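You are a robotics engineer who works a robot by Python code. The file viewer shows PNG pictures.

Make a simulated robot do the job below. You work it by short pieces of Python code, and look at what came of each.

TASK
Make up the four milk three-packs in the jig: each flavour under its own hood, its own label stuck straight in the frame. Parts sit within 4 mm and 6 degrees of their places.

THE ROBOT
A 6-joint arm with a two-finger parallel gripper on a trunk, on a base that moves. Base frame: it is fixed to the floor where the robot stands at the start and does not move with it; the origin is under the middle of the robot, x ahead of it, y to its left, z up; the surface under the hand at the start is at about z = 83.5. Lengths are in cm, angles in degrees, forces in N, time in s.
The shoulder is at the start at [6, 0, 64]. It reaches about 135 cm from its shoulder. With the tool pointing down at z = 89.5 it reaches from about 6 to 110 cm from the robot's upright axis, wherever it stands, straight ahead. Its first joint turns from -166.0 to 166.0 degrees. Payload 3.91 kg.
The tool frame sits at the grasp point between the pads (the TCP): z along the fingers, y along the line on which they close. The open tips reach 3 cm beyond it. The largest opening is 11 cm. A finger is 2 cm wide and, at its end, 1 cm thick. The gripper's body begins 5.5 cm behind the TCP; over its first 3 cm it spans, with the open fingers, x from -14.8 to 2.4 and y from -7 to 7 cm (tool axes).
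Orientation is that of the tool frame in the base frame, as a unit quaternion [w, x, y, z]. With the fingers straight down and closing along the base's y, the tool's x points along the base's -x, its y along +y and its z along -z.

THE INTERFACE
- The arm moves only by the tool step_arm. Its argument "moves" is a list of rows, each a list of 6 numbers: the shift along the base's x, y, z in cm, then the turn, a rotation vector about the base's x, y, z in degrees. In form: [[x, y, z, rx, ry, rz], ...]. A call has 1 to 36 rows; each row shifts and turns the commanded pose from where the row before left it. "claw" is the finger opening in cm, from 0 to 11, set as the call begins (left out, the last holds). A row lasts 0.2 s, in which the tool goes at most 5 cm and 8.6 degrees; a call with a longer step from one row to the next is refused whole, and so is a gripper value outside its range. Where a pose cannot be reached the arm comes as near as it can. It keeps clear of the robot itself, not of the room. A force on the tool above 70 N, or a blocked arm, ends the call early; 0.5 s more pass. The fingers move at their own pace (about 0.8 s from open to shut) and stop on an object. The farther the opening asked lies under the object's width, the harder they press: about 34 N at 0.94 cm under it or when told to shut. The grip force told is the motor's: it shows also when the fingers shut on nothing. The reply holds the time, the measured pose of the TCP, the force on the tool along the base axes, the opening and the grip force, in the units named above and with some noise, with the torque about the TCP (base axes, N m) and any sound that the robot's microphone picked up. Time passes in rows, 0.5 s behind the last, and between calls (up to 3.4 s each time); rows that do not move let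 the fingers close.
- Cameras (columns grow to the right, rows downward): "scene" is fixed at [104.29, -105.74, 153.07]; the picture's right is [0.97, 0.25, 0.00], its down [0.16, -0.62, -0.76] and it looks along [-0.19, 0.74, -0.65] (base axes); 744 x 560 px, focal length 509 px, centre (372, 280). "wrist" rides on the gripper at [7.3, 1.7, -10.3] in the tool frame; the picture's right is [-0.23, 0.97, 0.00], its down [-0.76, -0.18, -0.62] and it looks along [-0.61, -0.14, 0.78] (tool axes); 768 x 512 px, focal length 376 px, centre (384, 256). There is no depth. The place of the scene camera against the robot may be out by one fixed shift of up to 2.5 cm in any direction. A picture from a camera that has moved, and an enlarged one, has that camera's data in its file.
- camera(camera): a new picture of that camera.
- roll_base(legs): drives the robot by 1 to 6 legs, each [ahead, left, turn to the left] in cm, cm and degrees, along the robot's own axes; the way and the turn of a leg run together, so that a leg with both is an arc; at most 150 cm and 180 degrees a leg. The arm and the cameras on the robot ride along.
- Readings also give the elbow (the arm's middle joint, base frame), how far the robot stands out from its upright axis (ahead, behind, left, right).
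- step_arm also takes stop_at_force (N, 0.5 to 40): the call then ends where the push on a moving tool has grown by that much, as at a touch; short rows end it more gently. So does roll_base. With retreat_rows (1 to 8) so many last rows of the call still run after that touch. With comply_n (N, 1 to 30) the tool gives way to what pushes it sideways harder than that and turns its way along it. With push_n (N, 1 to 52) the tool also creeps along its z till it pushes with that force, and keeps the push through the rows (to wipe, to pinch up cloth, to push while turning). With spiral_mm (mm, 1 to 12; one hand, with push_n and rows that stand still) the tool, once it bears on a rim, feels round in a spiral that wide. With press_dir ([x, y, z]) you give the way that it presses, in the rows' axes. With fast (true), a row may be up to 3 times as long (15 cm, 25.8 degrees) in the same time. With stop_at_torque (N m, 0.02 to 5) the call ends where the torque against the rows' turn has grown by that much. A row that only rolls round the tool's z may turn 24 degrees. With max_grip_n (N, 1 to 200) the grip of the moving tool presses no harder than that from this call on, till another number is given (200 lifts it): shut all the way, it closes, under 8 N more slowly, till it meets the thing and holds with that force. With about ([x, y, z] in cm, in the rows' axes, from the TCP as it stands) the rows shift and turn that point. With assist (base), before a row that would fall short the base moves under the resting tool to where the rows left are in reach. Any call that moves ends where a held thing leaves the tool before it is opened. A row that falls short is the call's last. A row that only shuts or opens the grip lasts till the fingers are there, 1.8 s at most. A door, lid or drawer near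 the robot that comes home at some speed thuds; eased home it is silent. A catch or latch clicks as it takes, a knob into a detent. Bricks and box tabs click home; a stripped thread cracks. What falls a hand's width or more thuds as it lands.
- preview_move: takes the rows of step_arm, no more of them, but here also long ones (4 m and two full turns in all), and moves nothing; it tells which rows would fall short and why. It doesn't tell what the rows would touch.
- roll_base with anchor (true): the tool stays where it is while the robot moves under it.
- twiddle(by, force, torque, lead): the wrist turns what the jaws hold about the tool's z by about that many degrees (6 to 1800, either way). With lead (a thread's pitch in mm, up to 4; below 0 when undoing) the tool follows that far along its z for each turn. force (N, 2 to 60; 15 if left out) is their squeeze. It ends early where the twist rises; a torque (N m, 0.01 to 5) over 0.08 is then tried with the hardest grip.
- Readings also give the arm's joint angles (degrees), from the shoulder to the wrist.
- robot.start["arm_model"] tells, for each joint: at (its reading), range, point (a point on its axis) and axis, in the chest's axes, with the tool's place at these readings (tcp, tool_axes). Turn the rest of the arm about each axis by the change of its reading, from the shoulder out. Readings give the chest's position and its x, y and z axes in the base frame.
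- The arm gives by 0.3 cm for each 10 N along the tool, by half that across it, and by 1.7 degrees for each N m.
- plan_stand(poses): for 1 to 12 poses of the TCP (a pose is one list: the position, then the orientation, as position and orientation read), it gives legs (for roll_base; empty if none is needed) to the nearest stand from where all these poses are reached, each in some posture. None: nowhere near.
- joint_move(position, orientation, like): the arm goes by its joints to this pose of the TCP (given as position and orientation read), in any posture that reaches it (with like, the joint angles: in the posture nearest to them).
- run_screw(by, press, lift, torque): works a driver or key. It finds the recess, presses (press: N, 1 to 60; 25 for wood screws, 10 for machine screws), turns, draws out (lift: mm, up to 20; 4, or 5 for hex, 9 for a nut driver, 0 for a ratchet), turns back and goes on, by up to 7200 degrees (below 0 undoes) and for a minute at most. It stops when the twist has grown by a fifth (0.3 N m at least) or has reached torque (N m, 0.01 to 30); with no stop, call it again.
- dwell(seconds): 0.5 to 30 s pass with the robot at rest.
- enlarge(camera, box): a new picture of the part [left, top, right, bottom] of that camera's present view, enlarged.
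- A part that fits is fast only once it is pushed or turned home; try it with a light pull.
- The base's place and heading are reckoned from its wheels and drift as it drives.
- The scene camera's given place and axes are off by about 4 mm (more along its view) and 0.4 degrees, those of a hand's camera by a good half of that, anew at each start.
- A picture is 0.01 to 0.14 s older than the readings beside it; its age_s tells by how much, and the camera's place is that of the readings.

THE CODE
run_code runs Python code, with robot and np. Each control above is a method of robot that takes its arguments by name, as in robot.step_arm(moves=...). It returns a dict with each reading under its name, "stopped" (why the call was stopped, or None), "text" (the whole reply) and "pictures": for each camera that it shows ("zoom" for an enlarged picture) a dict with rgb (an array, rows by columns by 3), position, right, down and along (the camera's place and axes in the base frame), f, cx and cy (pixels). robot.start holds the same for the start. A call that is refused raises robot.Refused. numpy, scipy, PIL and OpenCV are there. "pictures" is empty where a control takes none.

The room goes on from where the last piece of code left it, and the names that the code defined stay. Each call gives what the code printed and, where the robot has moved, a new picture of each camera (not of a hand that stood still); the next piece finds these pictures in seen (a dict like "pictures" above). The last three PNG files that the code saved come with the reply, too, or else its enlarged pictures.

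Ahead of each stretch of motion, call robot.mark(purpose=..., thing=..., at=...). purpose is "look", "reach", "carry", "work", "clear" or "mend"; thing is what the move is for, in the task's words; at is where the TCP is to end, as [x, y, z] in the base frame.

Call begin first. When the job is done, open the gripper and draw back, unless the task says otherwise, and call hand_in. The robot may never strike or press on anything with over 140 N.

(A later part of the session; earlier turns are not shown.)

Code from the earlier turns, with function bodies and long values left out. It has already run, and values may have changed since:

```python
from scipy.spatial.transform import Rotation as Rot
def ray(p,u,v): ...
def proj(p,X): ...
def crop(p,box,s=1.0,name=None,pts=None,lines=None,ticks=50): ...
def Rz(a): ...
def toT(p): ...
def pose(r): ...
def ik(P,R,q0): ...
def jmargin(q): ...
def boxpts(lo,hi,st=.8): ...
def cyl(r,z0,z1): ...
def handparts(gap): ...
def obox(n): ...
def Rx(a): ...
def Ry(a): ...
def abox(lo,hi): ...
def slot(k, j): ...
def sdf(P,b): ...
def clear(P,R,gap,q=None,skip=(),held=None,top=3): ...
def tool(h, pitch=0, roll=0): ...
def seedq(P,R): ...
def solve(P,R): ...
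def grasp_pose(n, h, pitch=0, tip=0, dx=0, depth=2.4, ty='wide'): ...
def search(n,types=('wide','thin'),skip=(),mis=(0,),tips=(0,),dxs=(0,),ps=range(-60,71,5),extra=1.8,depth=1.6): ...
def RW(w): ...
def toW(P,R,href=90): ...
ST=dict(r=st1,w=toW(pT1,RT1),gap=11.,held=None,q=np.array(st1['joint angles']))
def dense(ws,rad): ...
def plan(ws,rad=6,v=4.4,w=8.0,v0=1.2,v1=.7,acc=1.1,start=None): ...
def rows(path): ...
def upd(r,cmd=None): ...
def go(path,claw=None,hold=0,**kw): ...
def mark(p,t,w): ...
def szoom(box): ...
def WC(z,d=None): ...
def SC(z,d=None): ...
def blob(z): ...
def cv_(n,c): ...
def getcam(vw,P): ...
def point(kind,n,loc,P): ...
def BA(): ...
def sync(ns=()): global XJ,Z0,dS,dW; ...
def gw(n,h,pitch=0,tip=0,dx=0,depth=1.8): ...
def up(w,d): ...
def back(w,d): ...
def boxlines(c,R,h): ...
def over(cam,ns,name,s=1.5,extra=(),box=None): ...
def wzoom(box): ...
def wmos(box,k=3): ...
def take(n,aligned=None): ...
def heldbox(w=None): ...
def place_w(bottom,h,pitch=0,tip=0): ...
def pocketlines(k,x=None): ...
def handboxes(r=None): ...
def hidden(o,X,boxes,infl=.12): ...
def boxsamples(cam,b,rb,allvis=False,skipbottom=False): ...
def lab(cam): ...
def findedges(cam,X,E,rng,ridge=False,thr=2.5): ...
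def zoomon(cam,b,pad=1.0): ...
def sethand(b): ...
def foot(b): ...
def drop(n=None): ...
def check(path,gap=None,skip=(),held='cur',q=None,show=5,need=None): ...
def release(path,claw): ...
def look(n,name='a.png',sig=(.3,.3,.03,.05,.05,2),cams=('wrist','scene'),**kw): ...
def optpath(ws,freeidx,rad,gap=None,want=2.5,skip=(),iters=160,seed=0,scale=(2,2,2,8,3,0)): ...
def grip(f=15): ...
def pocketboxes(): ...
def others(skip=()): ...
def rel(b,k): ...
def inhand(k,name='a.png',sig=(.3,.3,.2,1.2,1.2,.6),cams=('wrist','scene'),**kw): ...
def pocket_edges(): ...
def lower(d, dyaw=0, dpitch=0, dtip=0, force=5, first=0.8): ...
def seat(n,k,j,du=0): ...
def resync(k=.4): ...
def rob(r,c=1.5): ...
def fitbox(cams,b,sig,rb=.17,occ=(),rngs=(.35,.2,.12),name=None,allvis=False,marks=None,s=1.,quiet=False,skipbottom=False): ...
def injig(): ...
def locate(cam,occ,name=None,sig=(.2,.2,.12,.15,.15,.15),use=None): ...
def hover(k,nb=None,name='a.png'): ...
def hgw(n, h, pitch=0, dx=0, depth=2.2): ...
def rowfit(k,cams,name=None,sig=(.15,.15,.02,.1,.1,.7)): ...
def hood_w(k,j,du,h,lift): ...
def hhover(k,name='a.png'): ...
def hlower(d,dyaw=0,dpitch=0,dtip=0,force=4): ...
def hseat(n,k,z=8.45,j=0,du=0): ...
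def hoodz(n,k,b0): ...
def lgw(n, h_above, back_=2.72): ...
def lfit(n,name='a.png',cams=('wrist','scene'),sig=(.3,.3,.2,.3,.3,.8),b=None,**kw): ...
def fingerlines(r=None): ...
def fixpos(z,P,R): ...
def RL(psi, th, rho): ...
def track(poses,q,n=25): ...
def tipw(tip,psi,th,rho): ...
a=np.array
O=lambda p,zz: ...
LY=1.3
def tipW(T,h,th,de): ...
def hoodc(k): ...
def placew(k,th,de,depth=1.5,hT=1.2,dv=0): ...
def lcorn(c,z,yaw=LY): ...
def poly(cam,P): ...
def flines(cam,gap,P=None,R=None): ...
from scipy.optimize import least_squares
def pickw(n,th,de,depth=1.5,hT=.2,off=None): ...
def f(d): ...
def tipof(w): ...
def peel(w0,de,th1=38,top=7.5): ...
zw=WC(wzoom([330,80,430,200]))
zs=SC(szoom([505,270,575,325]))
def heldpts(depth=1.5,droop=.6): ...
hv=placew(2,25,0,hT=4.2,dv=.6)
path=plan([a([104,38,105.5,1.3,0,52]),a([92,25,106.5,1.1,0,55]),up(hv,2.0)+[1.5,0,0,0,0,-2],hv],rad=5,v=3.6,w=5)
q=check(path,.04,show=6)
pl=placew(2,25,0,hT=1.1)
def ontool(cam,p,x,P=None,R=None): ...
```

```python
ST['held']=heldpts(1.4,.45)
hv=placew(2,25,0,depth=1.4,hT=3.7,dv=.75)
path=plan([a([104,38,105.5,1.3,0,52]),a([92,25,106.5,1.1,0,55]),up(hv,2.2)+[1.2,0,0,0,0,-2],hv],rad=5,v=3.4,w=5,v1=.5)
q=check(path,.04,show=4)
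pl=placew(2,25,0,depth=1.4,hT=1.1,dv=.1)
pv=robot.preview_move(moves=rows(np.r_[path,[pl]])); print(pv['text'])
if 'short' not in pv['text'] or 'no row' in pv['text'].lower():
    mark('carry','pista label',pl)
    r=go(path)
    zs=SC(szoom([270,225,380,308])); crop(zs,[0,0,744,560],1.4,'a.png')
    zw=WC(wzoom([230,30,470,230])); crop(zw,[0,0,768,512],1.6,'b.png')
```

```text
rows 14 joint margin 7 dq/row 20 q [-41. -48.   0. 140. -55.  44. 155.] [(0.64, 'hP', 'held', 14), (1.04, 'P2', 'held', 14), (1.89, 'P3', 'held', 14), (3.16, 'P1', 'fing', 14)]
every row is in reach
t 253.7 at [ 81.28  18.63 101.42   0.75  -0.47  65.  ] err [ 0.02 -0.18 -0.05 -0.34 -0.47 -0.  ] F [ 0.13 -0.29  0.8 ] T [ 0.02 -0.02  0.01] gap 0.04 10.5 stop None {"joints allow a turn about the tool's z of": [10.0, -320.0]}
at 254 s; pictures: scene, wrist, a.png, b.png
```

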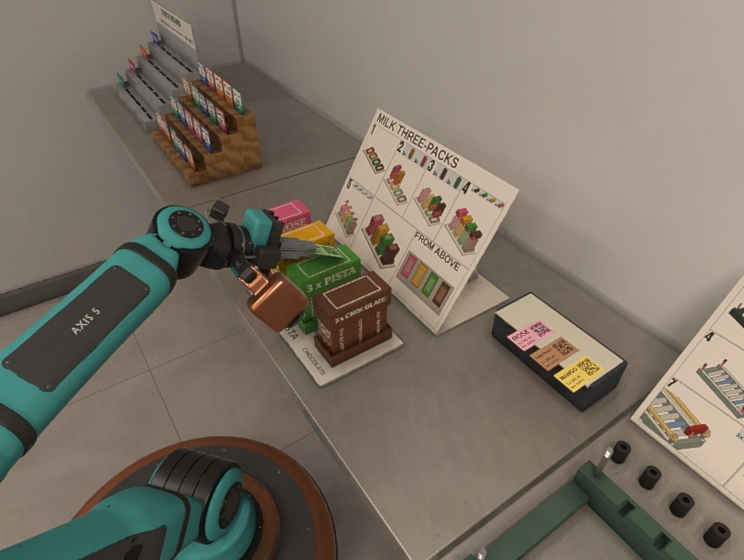

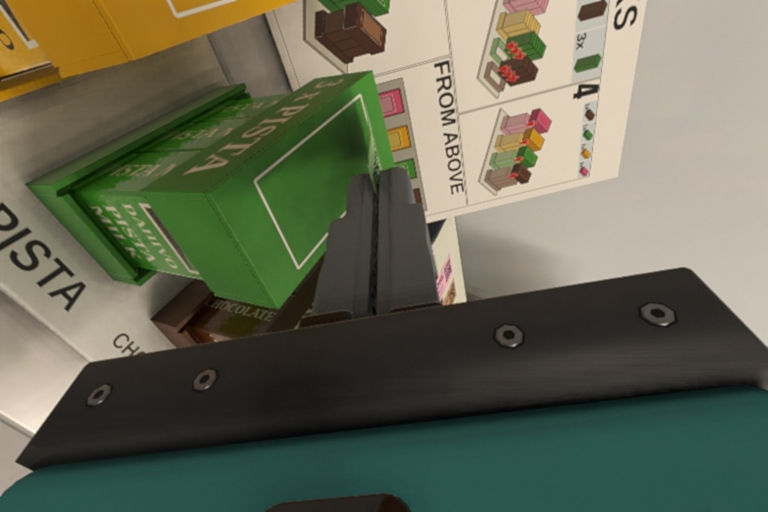

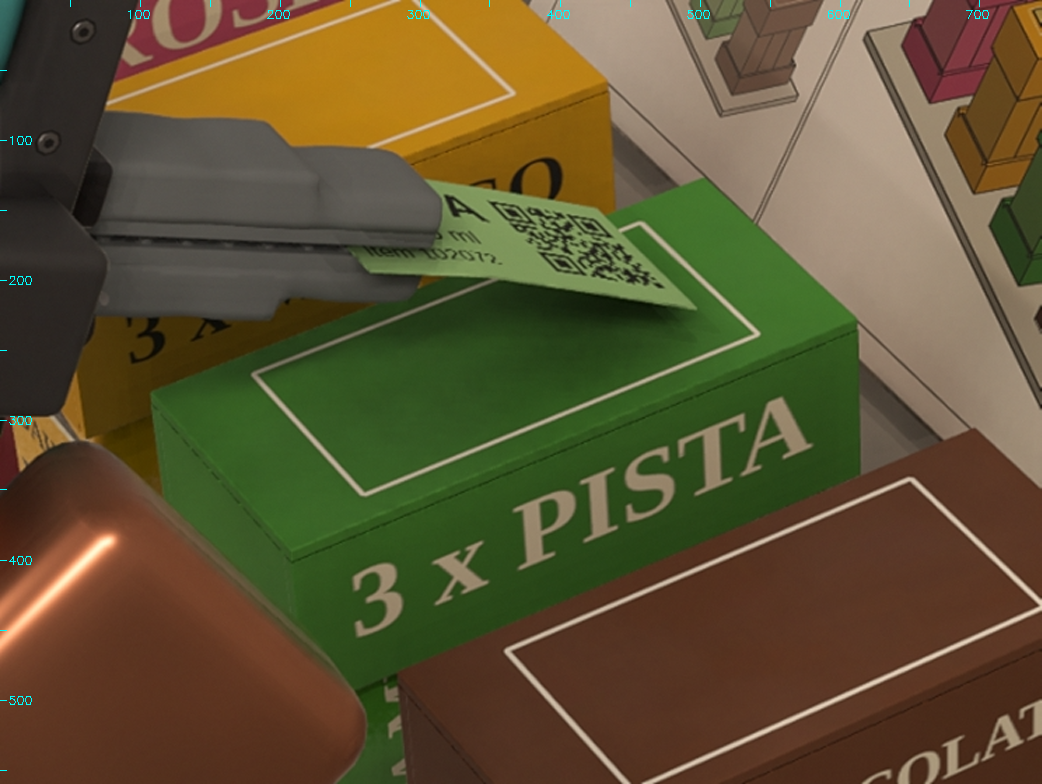

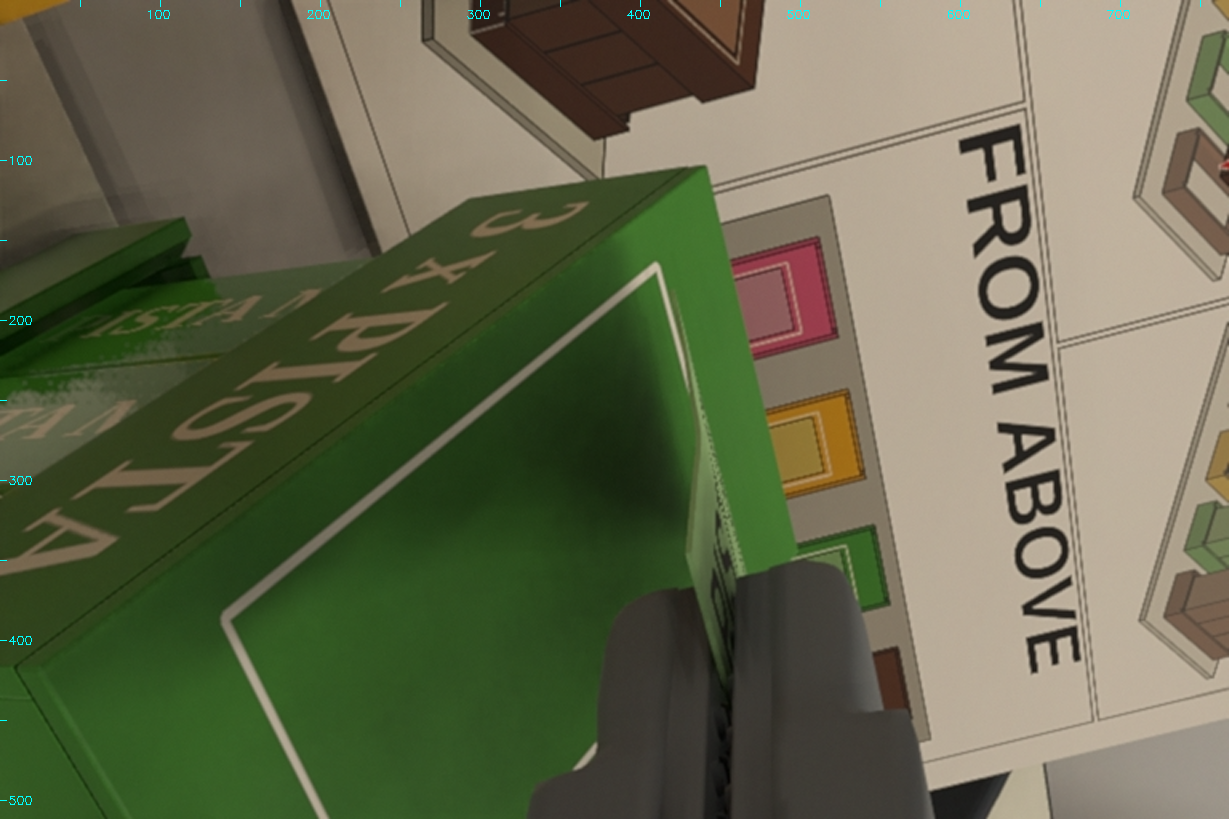

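```python
zs2=SC(szoom([296,238,356,283])); crop(zs2,[0,0,744,560],1.6,'a.png')
zw2=WC(wzoom([340,80,400,190])); crop(zw2,[250,0,550,512],2.0,'b.png')
wf=WC(fixpos(toT(robot.camera(camera='wrist')['pictures']['wrist']),*pose(ST['r']))); crop(wf,[180,50,440,330],3.5,'c.png')
```

```text
at 254 s; pictures: a.png, b.png, c.png
```

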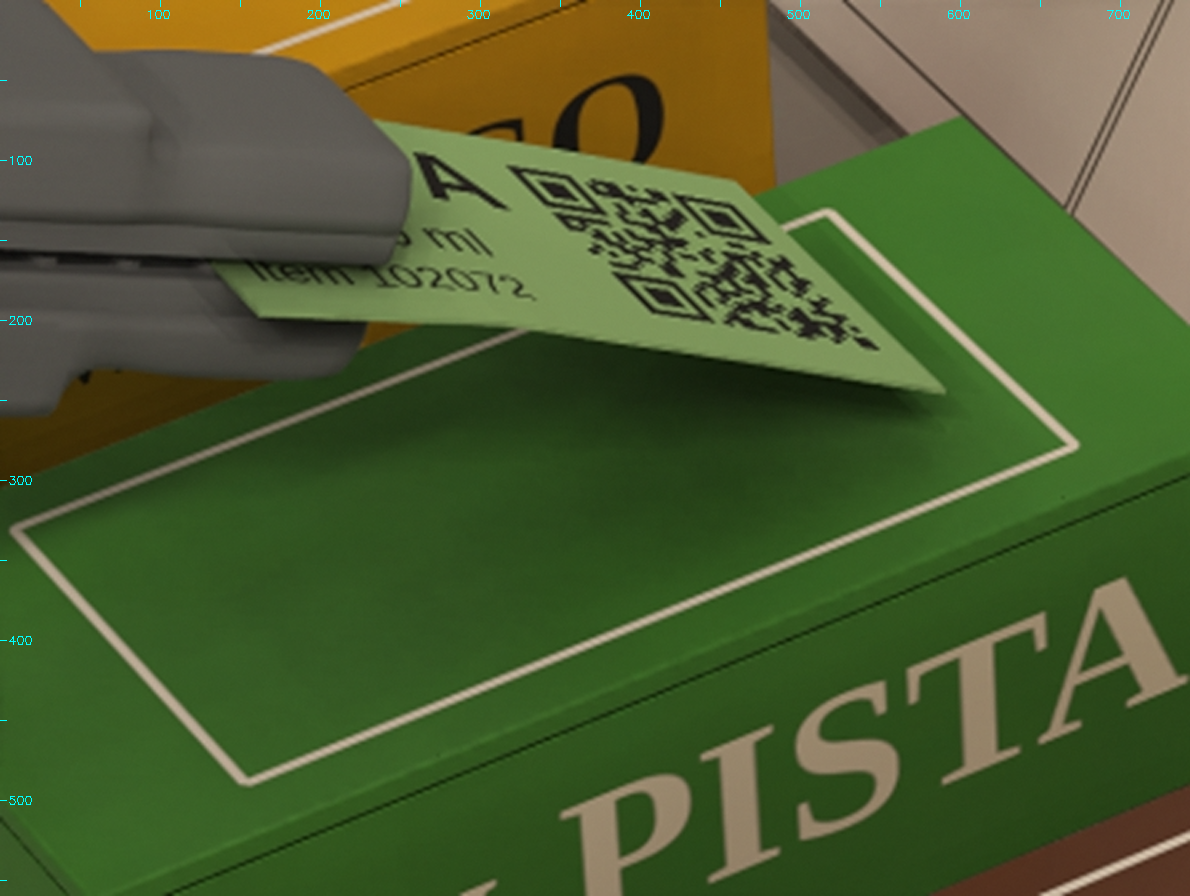

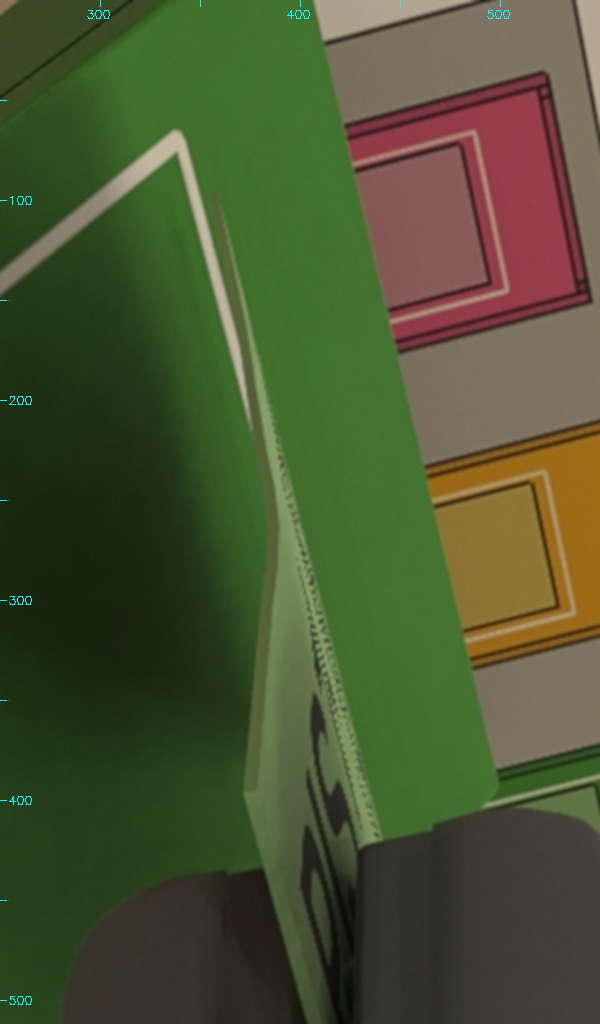

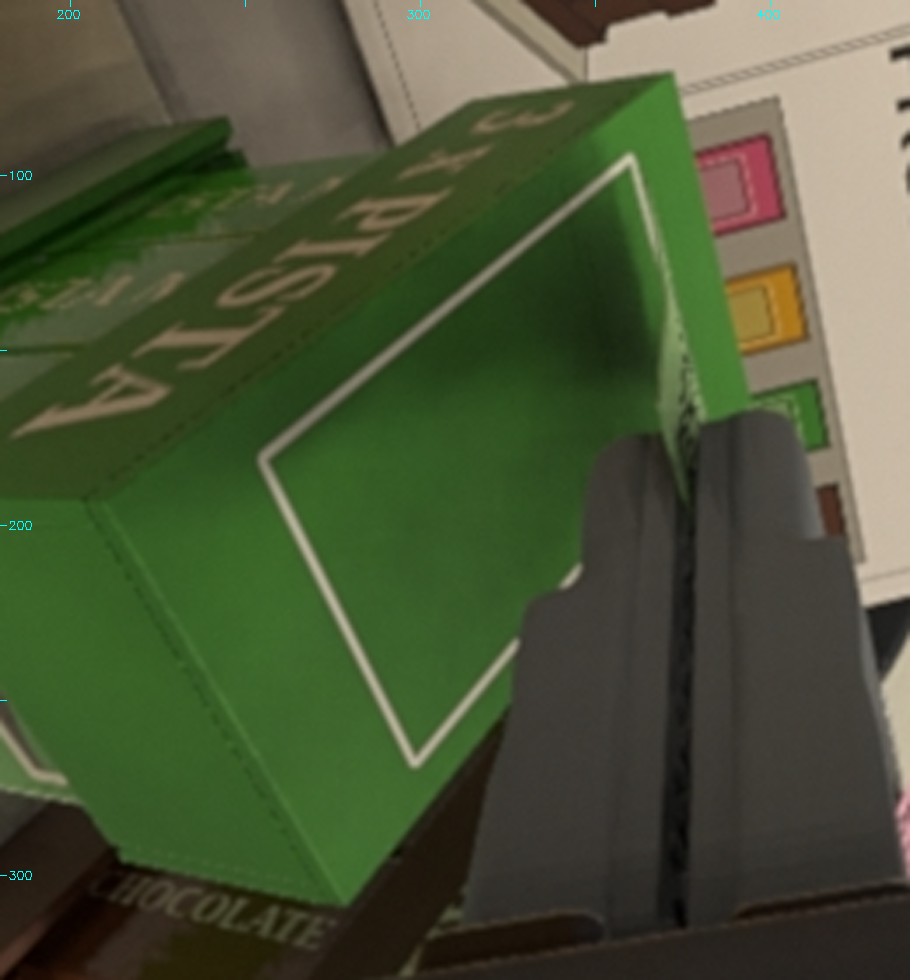

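```python
FR_=a([[-1,-1,0],[1,-1,0],[1,1,0],[-1,1,0.]])   # NL,NR,FR,FL
def labfit(k,fobs,lobs,x0,Lc=7.6,fs=(4.33,8.56),verbose=True):
    # obs: (camera group, cam, corner index, pixel); hood axes; each camera group may shift a little
    C=hoodc(k); Rh=Rz(1.09)
    def res(x):
        r=[]
        def pr(g,cam,Ph):
            d=x[6+6*g:12+6*g]; return proj(cam,C+Rh@(Rot.from_rotvec(np.radians(d[3:])).apply(Ph)+d[:3]))[0]
        def sc(cam): return np.linalg.norm(C-cam['position'])/cam['f']/.02
        for g,cam,i,p in fobs: r+=list((pr(g,cam,FR_[i]*[fs[0]/2,fs[1]/2,0])-p)*sc(cam))
        Lp=Rot.from_euler('ZXY',x[3:6],degrees=True).apply(FR_*[1.905,Lc/2,0])+x[:3]; res.Lp=Lp
        for g,cam,i,p in lobs: r+=list((pr(g,cam,Lp[i])-p)*sc(cam))
        for g in (0,1): r+=list(x[6+6*g:9+6*g]/.3)+list(x[9+6*g:12+6*g]/.4)
        r.append(x[5]/1.5)
        return a(r)
    s=least_squares(res,np.r_[x0,np.zeros(12)]); res(s.x)
    cov=np.linalg.inv(s.jac.T@s.jac)
    print('label centre/yaw,pitch,roll',s.x[:6],'sd',np.sqrt(np.diag(cov))[:6]); print('scene shift',s.x[6:12],'wrist shift',s.x[12:]); print('corners NL,NR,FR,FL\n',res.Lp)
    if verbose: print(np.round(s.fun,1))
    return s.x,res.Lp
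fobs=[(0,zs2,0,a([15,529])/1.6),(0,zs2,1,a([246,782])/1.6),(0,zs2,2,a([1075,444])/1.6),(0,zs2,3,a([829,212])/1.6),
      (1,wf,0,a([264,459])/3.5+[180,50]),(1,wf,1,a([415,763])/3.5+[180,50]),(1,zw2,3,a([177,138])/2+[250,0])]
lobs=[(0,zs2,1,a([259,316])/1.6),(0,zs2,2,a([946,392])/1.6),(0,zs2,3,a([737,181])/1.6),(1,zw2,3,a([215,193])/2+[250,0]),(1,zw2,0,a([250,793])/2+[250,0])]
x,Lp=labfit(2,fobs,lobs,[0,0,2.5,0,-28,0])
P,R=pose(ST['r']); print('tip in hood axes (reading)',(P+R[:,2]*3-hoodc(2))@Rz(1.09),'cmd',(tipof(ST['w'])-hoodc(2))@Rz(1.09))
```

```text
label centre/yaw,pitch,roll [ -0.31  -0.05   2.54  -0.81 -28.48   0.4 ] sd [0.02 0.02 0.02 0.22 0.2  0.43]
scene shift [-0.08  0.05 -0.09  0.09 -0.18  0.08] wrist shift [ 0.31  0.1  -0.06 -0.06  0.24  0.26]
corners NL,NR,FR,FL
 [[-2.26 -3.36  4.36]
 [ 1.55 -3.42  4.34]
 [ 1.64  3.26  0.71]
 [-2.17  3.32  0.74]]
[-0.2 -0.2  0.1  0.   0.2  0.4 -0.1 -0.4 -0.5 -0.3  0.5  0.   0.1  0.4 -0.1 -0.   0.2 -0.  -0.1  0.1  0.  -0.1  0.   0.  -0.3  0.2 -0.3  0.2 -0.4
  0.2  1.   0.3 -0.2 -0.1  0.6  0.6  0.3]
tip in hood axes (reading) [ 0.01 -1.84  3.65] cmd [ 0.   -1.66  3.7 ]
at 254 s; pictures: none, as the robot has not moved
```

```python
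def elast(L,th,h):
    # horizontal reach of a strip clamped at slope th, whose far end rests h lower
    from scipy.optimize import brentq
    s=np.linspace(0,1,201)
    def sh(D,l=L): t=np.radians(th)-D*(2*s-s*s); return np.trapezoid(np.cos(t),s)*l,np.trapezoid(np.sin(t),s)*l
    if sh(np.radians(th))[1]>h:
        l=brentq(lambda l:sh(np.radians(th),l)[1]-h,.1,L); return sh(np.radians(th),l)[0]+L-l
    D=brentq(lambda D:sh(D)[1]-h,-1,np.radians(th)); return sh(D)[0]
LY_={}
def layplan(k,x,Lp,depth,th,de,hs):
    # tip poses that put the far edge on its place and roll the label down
    w=ST['w']; Rh=Rz(1.09); far=(Lp[2]+Lp[3])/2; near=(Lp[0]+Lp[1])/2
    tip=near+Rz(x[3])@a([0,np.cos(np.radians(th)),-np.sin(np.radians(th))])*depth
    off=(tipof(w)-hoodc(k))@Rh-tip       # commanded minus true
    h0=tip[2]-far[2]; L=7.62-depth; X0=np.linalg.norm((far-tip)[:2])
    def at(j,h,u=0,th_=th): return tipW(hoodc(k)+Rh@(a([u,j,h])+off),w[3]-x[3],th_,de)
    ws=[at(3.81-X0,h0+.3),at(3.81-X0,h0)]+[at(3.81-elast(L,th,h),h) for h in hs if h<h0-.2]
    LY_.update(off=off,at=at,h0=h0,L=L,k=k); print('off',off,'h0',h0,'X0',X0,'elast',elast(L,th,h0),[round(elast(L,th,h),2) for h in hs])
    return ws
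ws=layplan(2,x,Lp,1.38,25,0,[2.7,2.3])
path=plan(ws,rad=.2,v=.3,w=1,v0=.25,v1=.2,acc=.1); check(path,.04); print(np.round(path,2))
r=go(path)
zs2=SC(szoom([296,238,356,283])); crop(zs2,[0,0,744,560],1.6,'a.png')
zw2=WC(wzoom([240,70,440,290])); crop(zw2,[120,0,650,512],2.0,'b.png')
```

```text
off [ 0.34  0.48 -0.07] h0 3.041325812295544 X0 5.429318976873727 elast 5.4448491625324955 [np.float64(5.63), np.float64(5.8)]
rows 7 joint margin 6 dq/row 3 q [-38. -48.   0. 141. -54.  41. 154.] [(-0.83, 'hP', 'held', 7), (-0.43, 'P2', 'held', 7), (0.69, 'P3', 'held', 7), (1.7, 'P1', 'fing', 7), (4.6, 'hC', 'held', 7)]
[[ 81.26  18.81 101.47   1.09   0.    65.  ]
 [ 81.38  18.99 101.32   1.37   0.    65.  ]
 [ 81.52  19.18 101.17   1.66   0.    65.  ]
 [ 81.62  19.33 100.96   1.89   0.    65.  ]
 [ 81.63  19.29 100.69   1.9    0.    65.  ]
 [ 81.63  19.17 100.44   1.9    0.    65.  ]
 [ 81.63  19.05 100.2    1.9    0.    65.  ]
 [ 81.63  18.97 100.     1.9    0.    65.  ]]
t 256.2 at [ 81.58  18.91 100.14   1.36  -0.38  65.05] err [-0.05 -0.06  0.14 -0.54 -0.38  0.05] F [-0.28  0.16 -0.1 ] T [-0.04 -0.01 -0.01] gap 0.04 10.9 stop None {"joints allow a turn about the tool's z of": [10.0, -320.0]}
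at 256 s; pictures: scene, wrist, a.png, b.png
```

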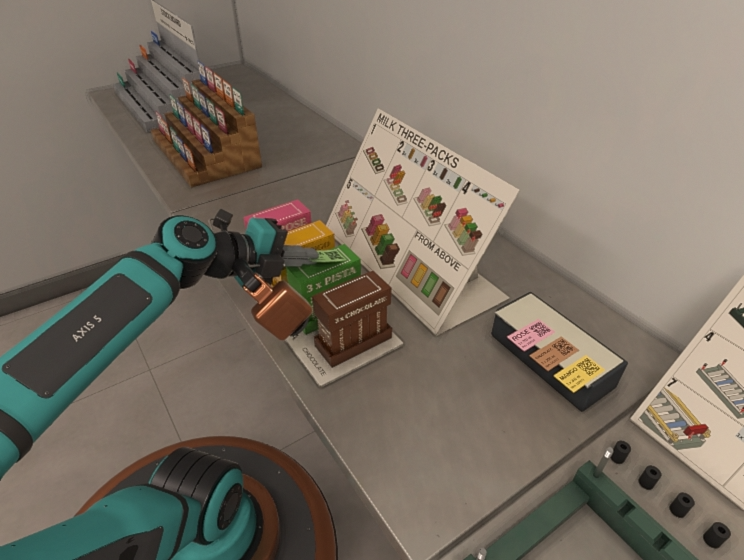

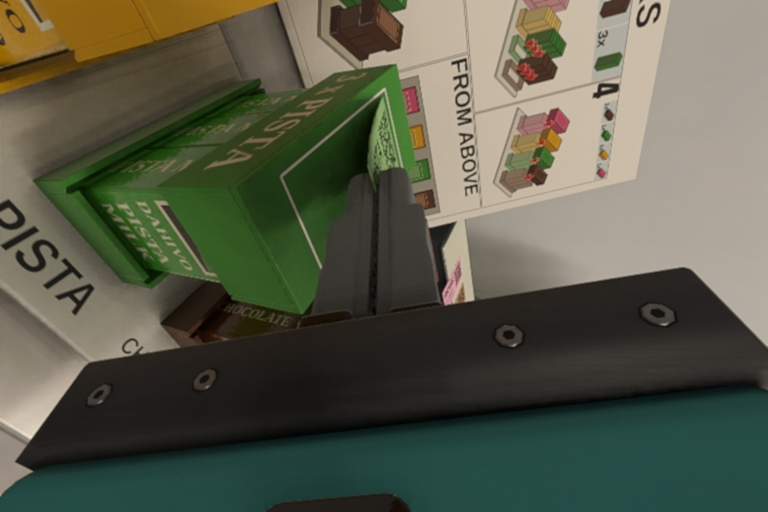

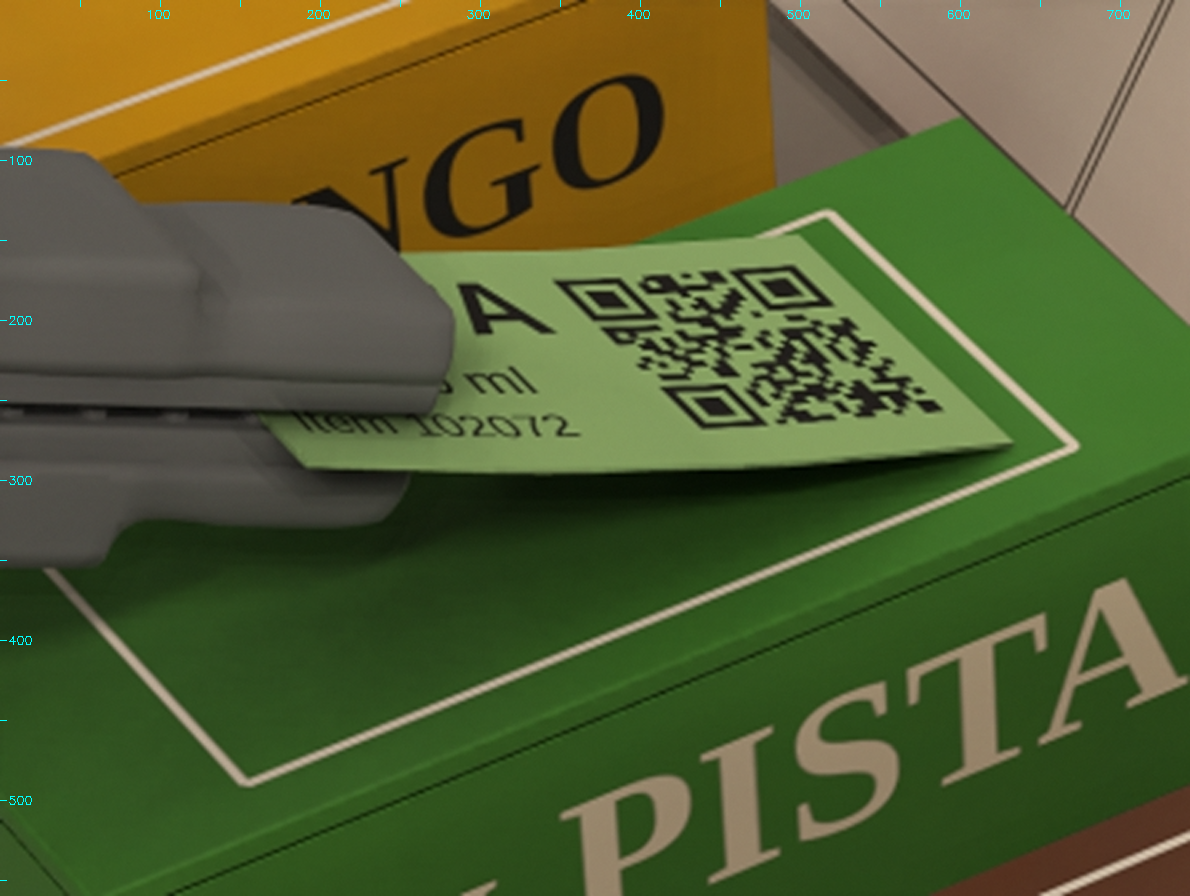

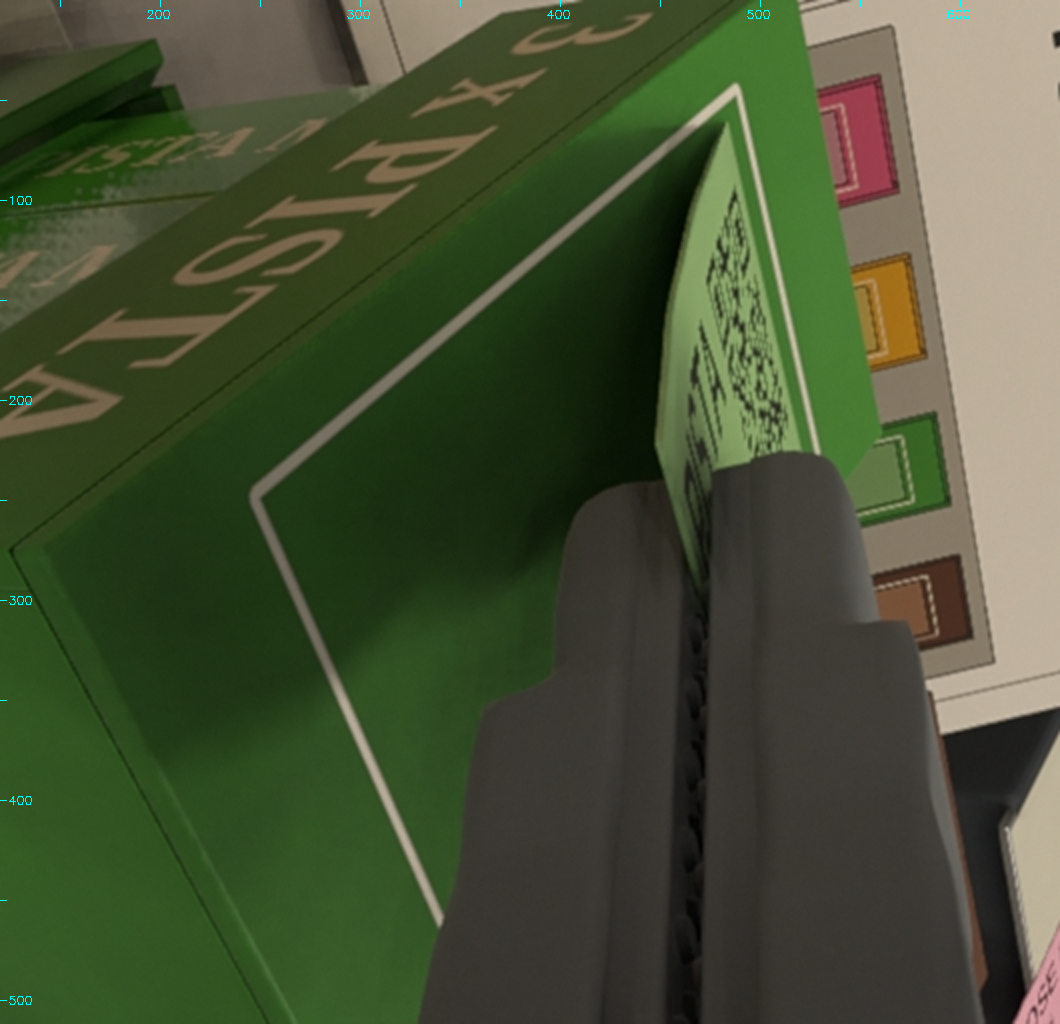

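```python
fS=[(0,zs2,0,a([15,529])/1.6),(0,zs2,1,a([246,782])/1.6),(0,zs2,2,a([1075,444])/1.6),(0,zs2,3,a([829,212])/1.6)]
fobs=fS+[(1,zw2,0,a([255,495])/2+[120,0]),(1,zw2,3,a([735,90])/2+[120,0])]
lobs=[(0,zs2,1,a([307,466])/1.6),(0,zs2,2,a([1014,442])/1.6),(0,zs2,3,a([799,235])/1.6),(1,zw2,3,a([726,122])/2+[120,0]),(1,zw2,0,a([659,445])/2+[120,0])]
x2,Lp2=labfit(2,fobs,lobs,[0,0,1.5,0,-20,0],Lc=7.6)
```

```text
label centre/yaw,pitch,roll [ -0.07   0.3    1.43  -0.04 -21.58   0.25] sd [0.02 0.02 0.02 0.21 0.22 0.44]
scene shift [-0.08  0.04 -0.09  0.09 -0.25  0.05] wrist shift [ 0.34  0.17  0.22 -0.09  0.06  0.08]
corners NL,NR,FR,FL
 [[-1.98 -3.23  2.83]
 [ 1.83 -3.24  2.82]
 [ 1.84  3.83  0.02]
 [-1.97  3.84  0.04]]
[-0.2 -0.  -0.  -0.   0.2  0.5 -0.  -0.1 -0.1  0.   0.3 -0.3  0.1  0.1  0.1 -0.  -0.1 -0.3 -0.2  0.3 -0.  -0.1 -0.3  0.1 -0.3  0.2 -0.6  0.1  1.1
  0.6  0.7 -0.2  0.2  0.2  0.2]
at 256 s; pictures: none, as the robot has not moved
```

```python
at=LY_['at']; L=LY_['L']
ws=[at(3.81-elast(L,25,h),h,.05) for h in (2.0,1.7,1.35)]
path=plan(ws,rad=.2,v=.35,w=1,v0=.25,v1=.2,acc=.1); print(np.round(path,2))
r=go(path)
zs2=SC(szoom([296,238,356,283])); crop(zs2,[0,0,744,560],1.3,'a.png')
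if abs(r['ft_force'][2])<3 and not r['stopped']:
    mark('clear','pista label',ST['w'])
    r=robot.step_arm(moves=[[0.]*6],claw=.8); upd(r,ST['w']); ST['held']=None; ST['gap']=.8
zs3=SC(szoom([296,238,356,283])); crop(zs3,[0,0,744,560],1.3,'b.png')
zw2=WC(wzoom([240,70,440,290])); crop(zw2,[120,0,650,512],2.0,'c.png')
```

```text
[[ 81.63  18.97 100.     1.9    0.    65.  ]
 [ 81.67  18.88  99.77   1.9    0.    65.  ]
 [ 81.68  18.8   99.49   1.9    0.    65.  ]
 [ 81.69  18.74  99.24   1.9    0.    65.  ]
 [ 81.69  18.7   99.05   1.9    0.    65.  ]]
t 257.4 at [81.42 18.65 98.95  1.65 -0.2  65.01] err [-0.26 -0.05 -0.1  -0.25 -0.2   0.01] F [-0.22 -0.06  0.8 ] T [-0.02 -0.03 -0.01] gap 0.04 10.5 stop None {"joints allow a turn about the tool's z of": [10.0, -320.0]}
t 258.0 at [81.48 18.54 99.16  1.93  0.23 65.08] err [-0.21 -0.16  0.11  0.03  0.23  0.08] F [-0.74  0.82  4.8 ] T [0.11 0.   0.02] gap 0.82 0.1 stop None {'mean force': [1.03, 0.17, 3.25], "joints allow a turn about the tool's z of": [10.0, -320.0]}
at 258 s; pictures: scene, wrist, a.png, b.png, c.png
```

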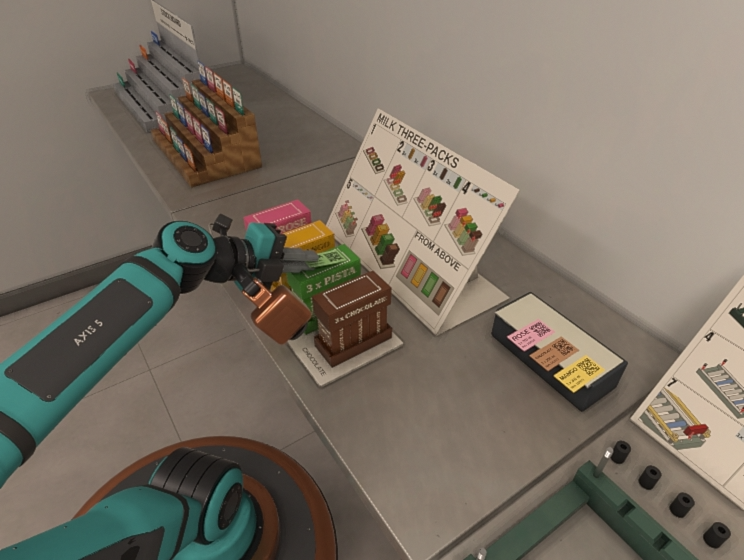

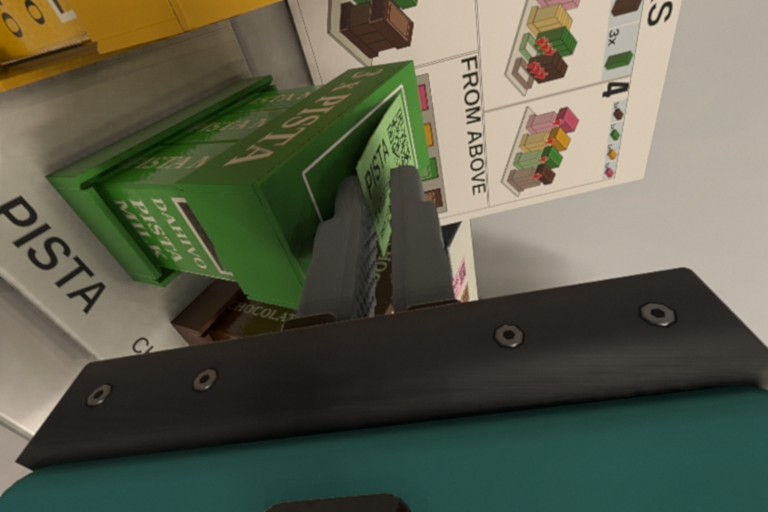

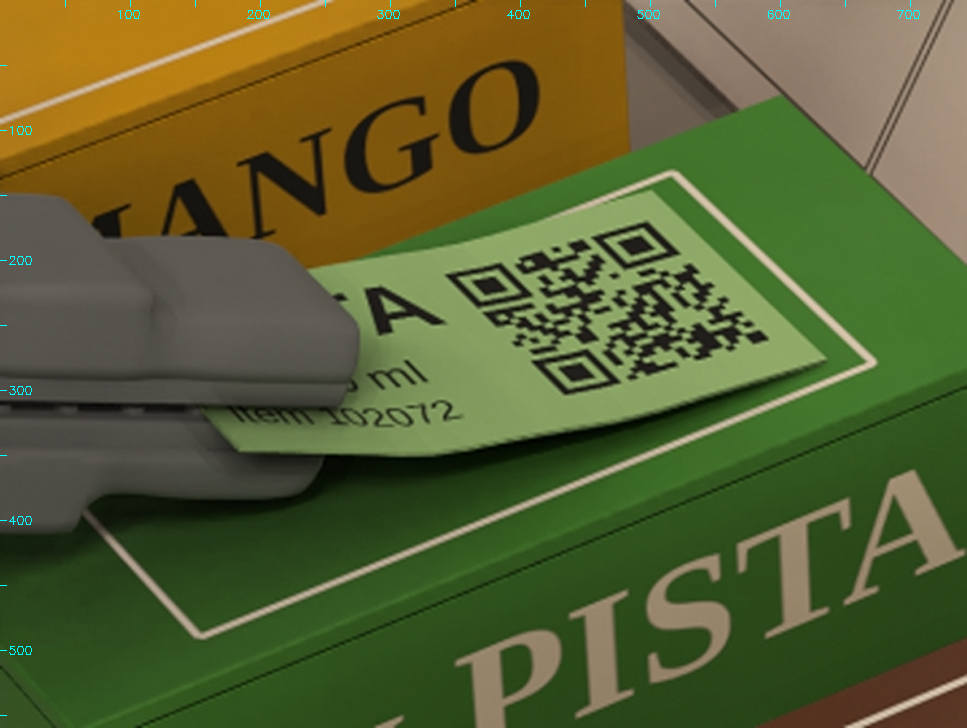

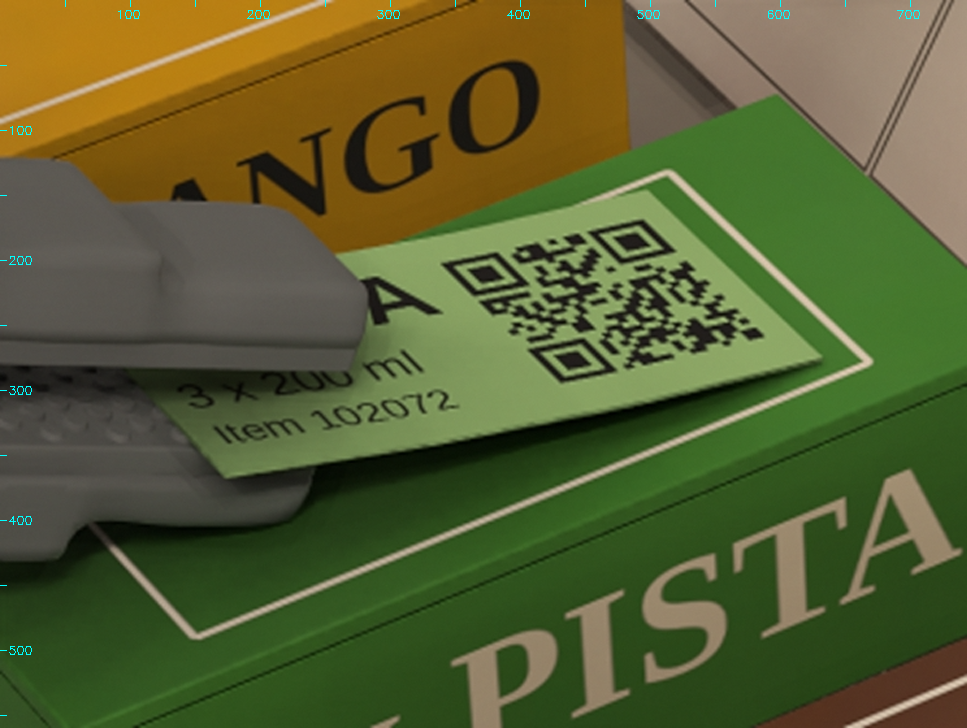

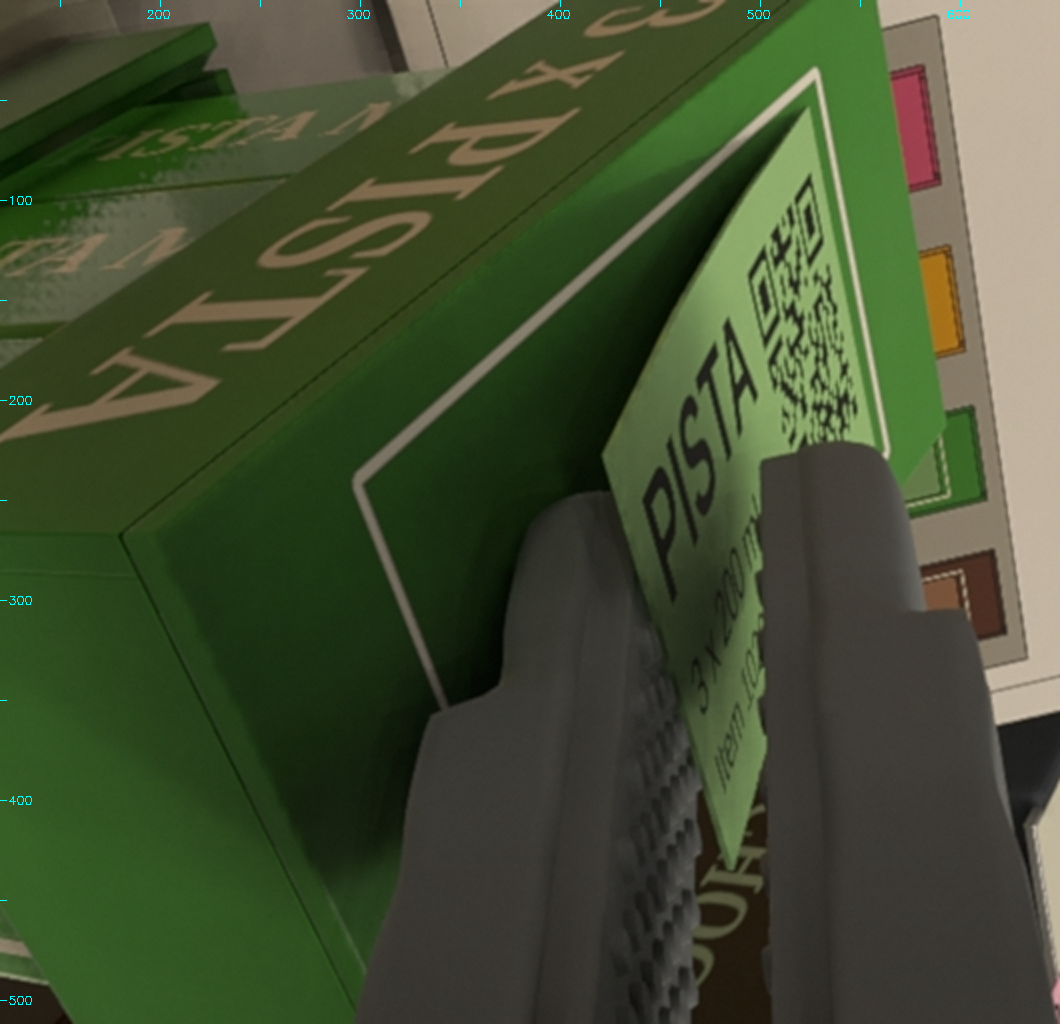

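```python
j0=3.81-elast(L,25,1.35)
ws=[at(j0-.1,1.7,.05,26),at(j0-.9,1.7,.05,31)]
path=plan(ws,rad=.2,v=.5,w=2.5,v0=.3,v1=.3,acc=.1); print(np.round(path,2))
mark('clear','pista label',at(j0-2.2,1.8,.05,40))
r=go(path)
zs3=SC(szoom([296,238,356,283])); crop(zs3,[0,0,744,560],1.3,'a.png')
zw2=WC(wzoom([240,70,440,290])); crop(zw2,[120,0,650,512],2.0,'b.png')
```

```text
[[81.69 18.7  99.05  1.9   0.   65.  ]
 [81.69 18.63 99.35  1.9   0.   64.15]
 [81.69 18.39 99.53  1.9   0.   62.26]
 [81.7  18.15 99.61  1.9   0.   60.49]
 [81.7  17.95 99.68  1.9   0.   59.  ]]
t 259.2 at [81.63 17.93 99.66  2.14  0.31 58.97] err [-0.07 -0.02 -0.02  0.24  0.31 -0.03] F [-0.18 -0.7  -0.1 ] T [-0.04 -0.01  0.  ] gap 0.89 0.0 stop None {"joints allow a turn about the tool's z of": [20.0, -320.0]}
at 259 s; pictures: scene, wrist, a.png, b.png
```

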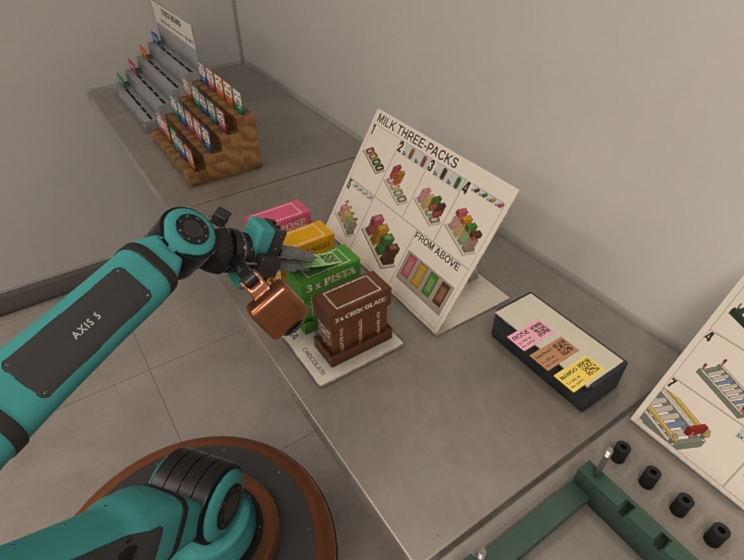

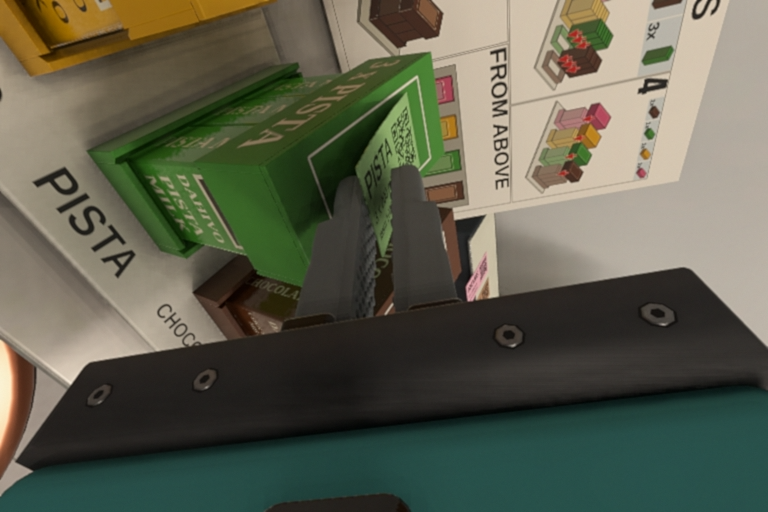

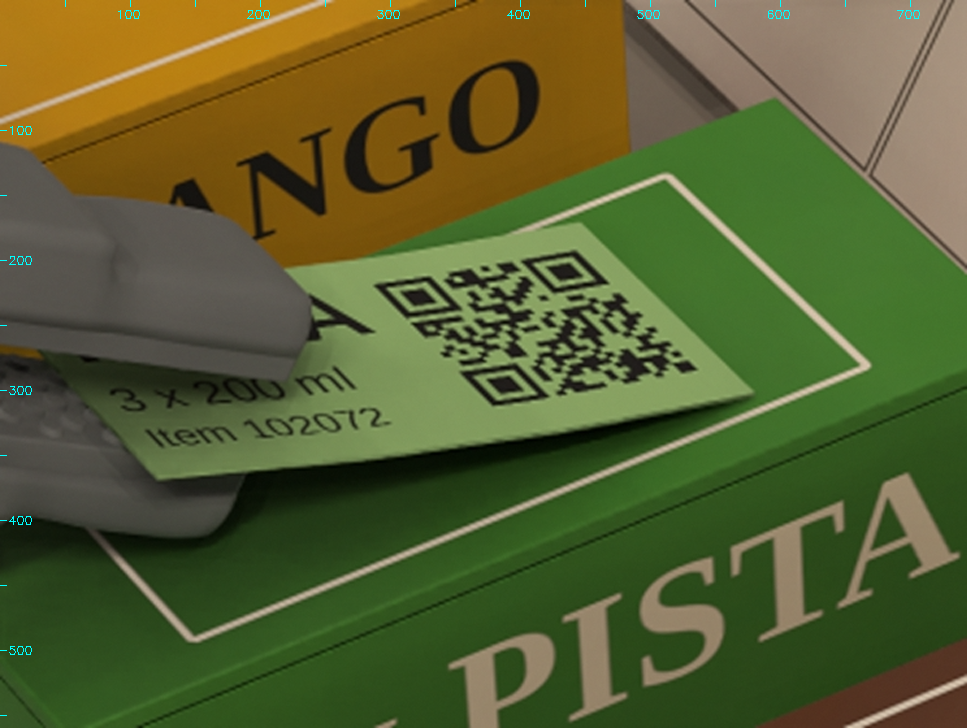

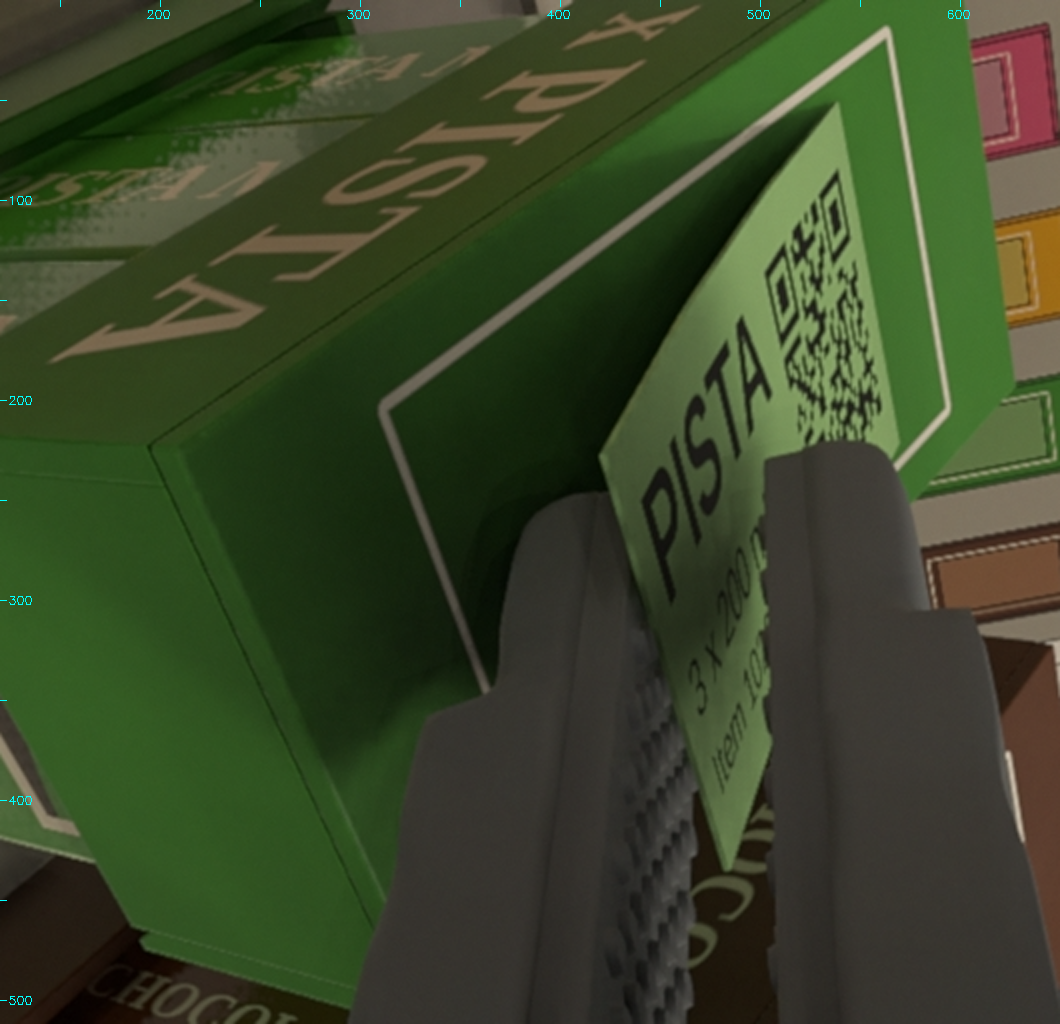

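```python
mark('mend','pista label',ST['w'])
r=grip(20); ST['gap']=.04
zs2=SC(szoom([296,238,356,283])); crop(zs2,[0,0,744,560],1.6,'a.png')
zw2=WC(wzoom([240,70,440,290])); crop(zw2,[120,0,650,512],2.0,'b.png')
```

```text
t 259.8 at [81.65 17.78 99.67  1.86  0.02 58.92] err [-0.05 -0.17 -0.01 -0.04  0.02 -0.08] F [-0.39 -0.62  0.5 ] T [ 0.01  0.01 -0.02] gap 0.01 34.0 stop None {'mean force': [0.25, -0.13, 0.05], "joints allow a turn about the tool's z of": [20.0, -320.0]}
at 260 s; pictures: scene, wrist, a.png, b.png
```

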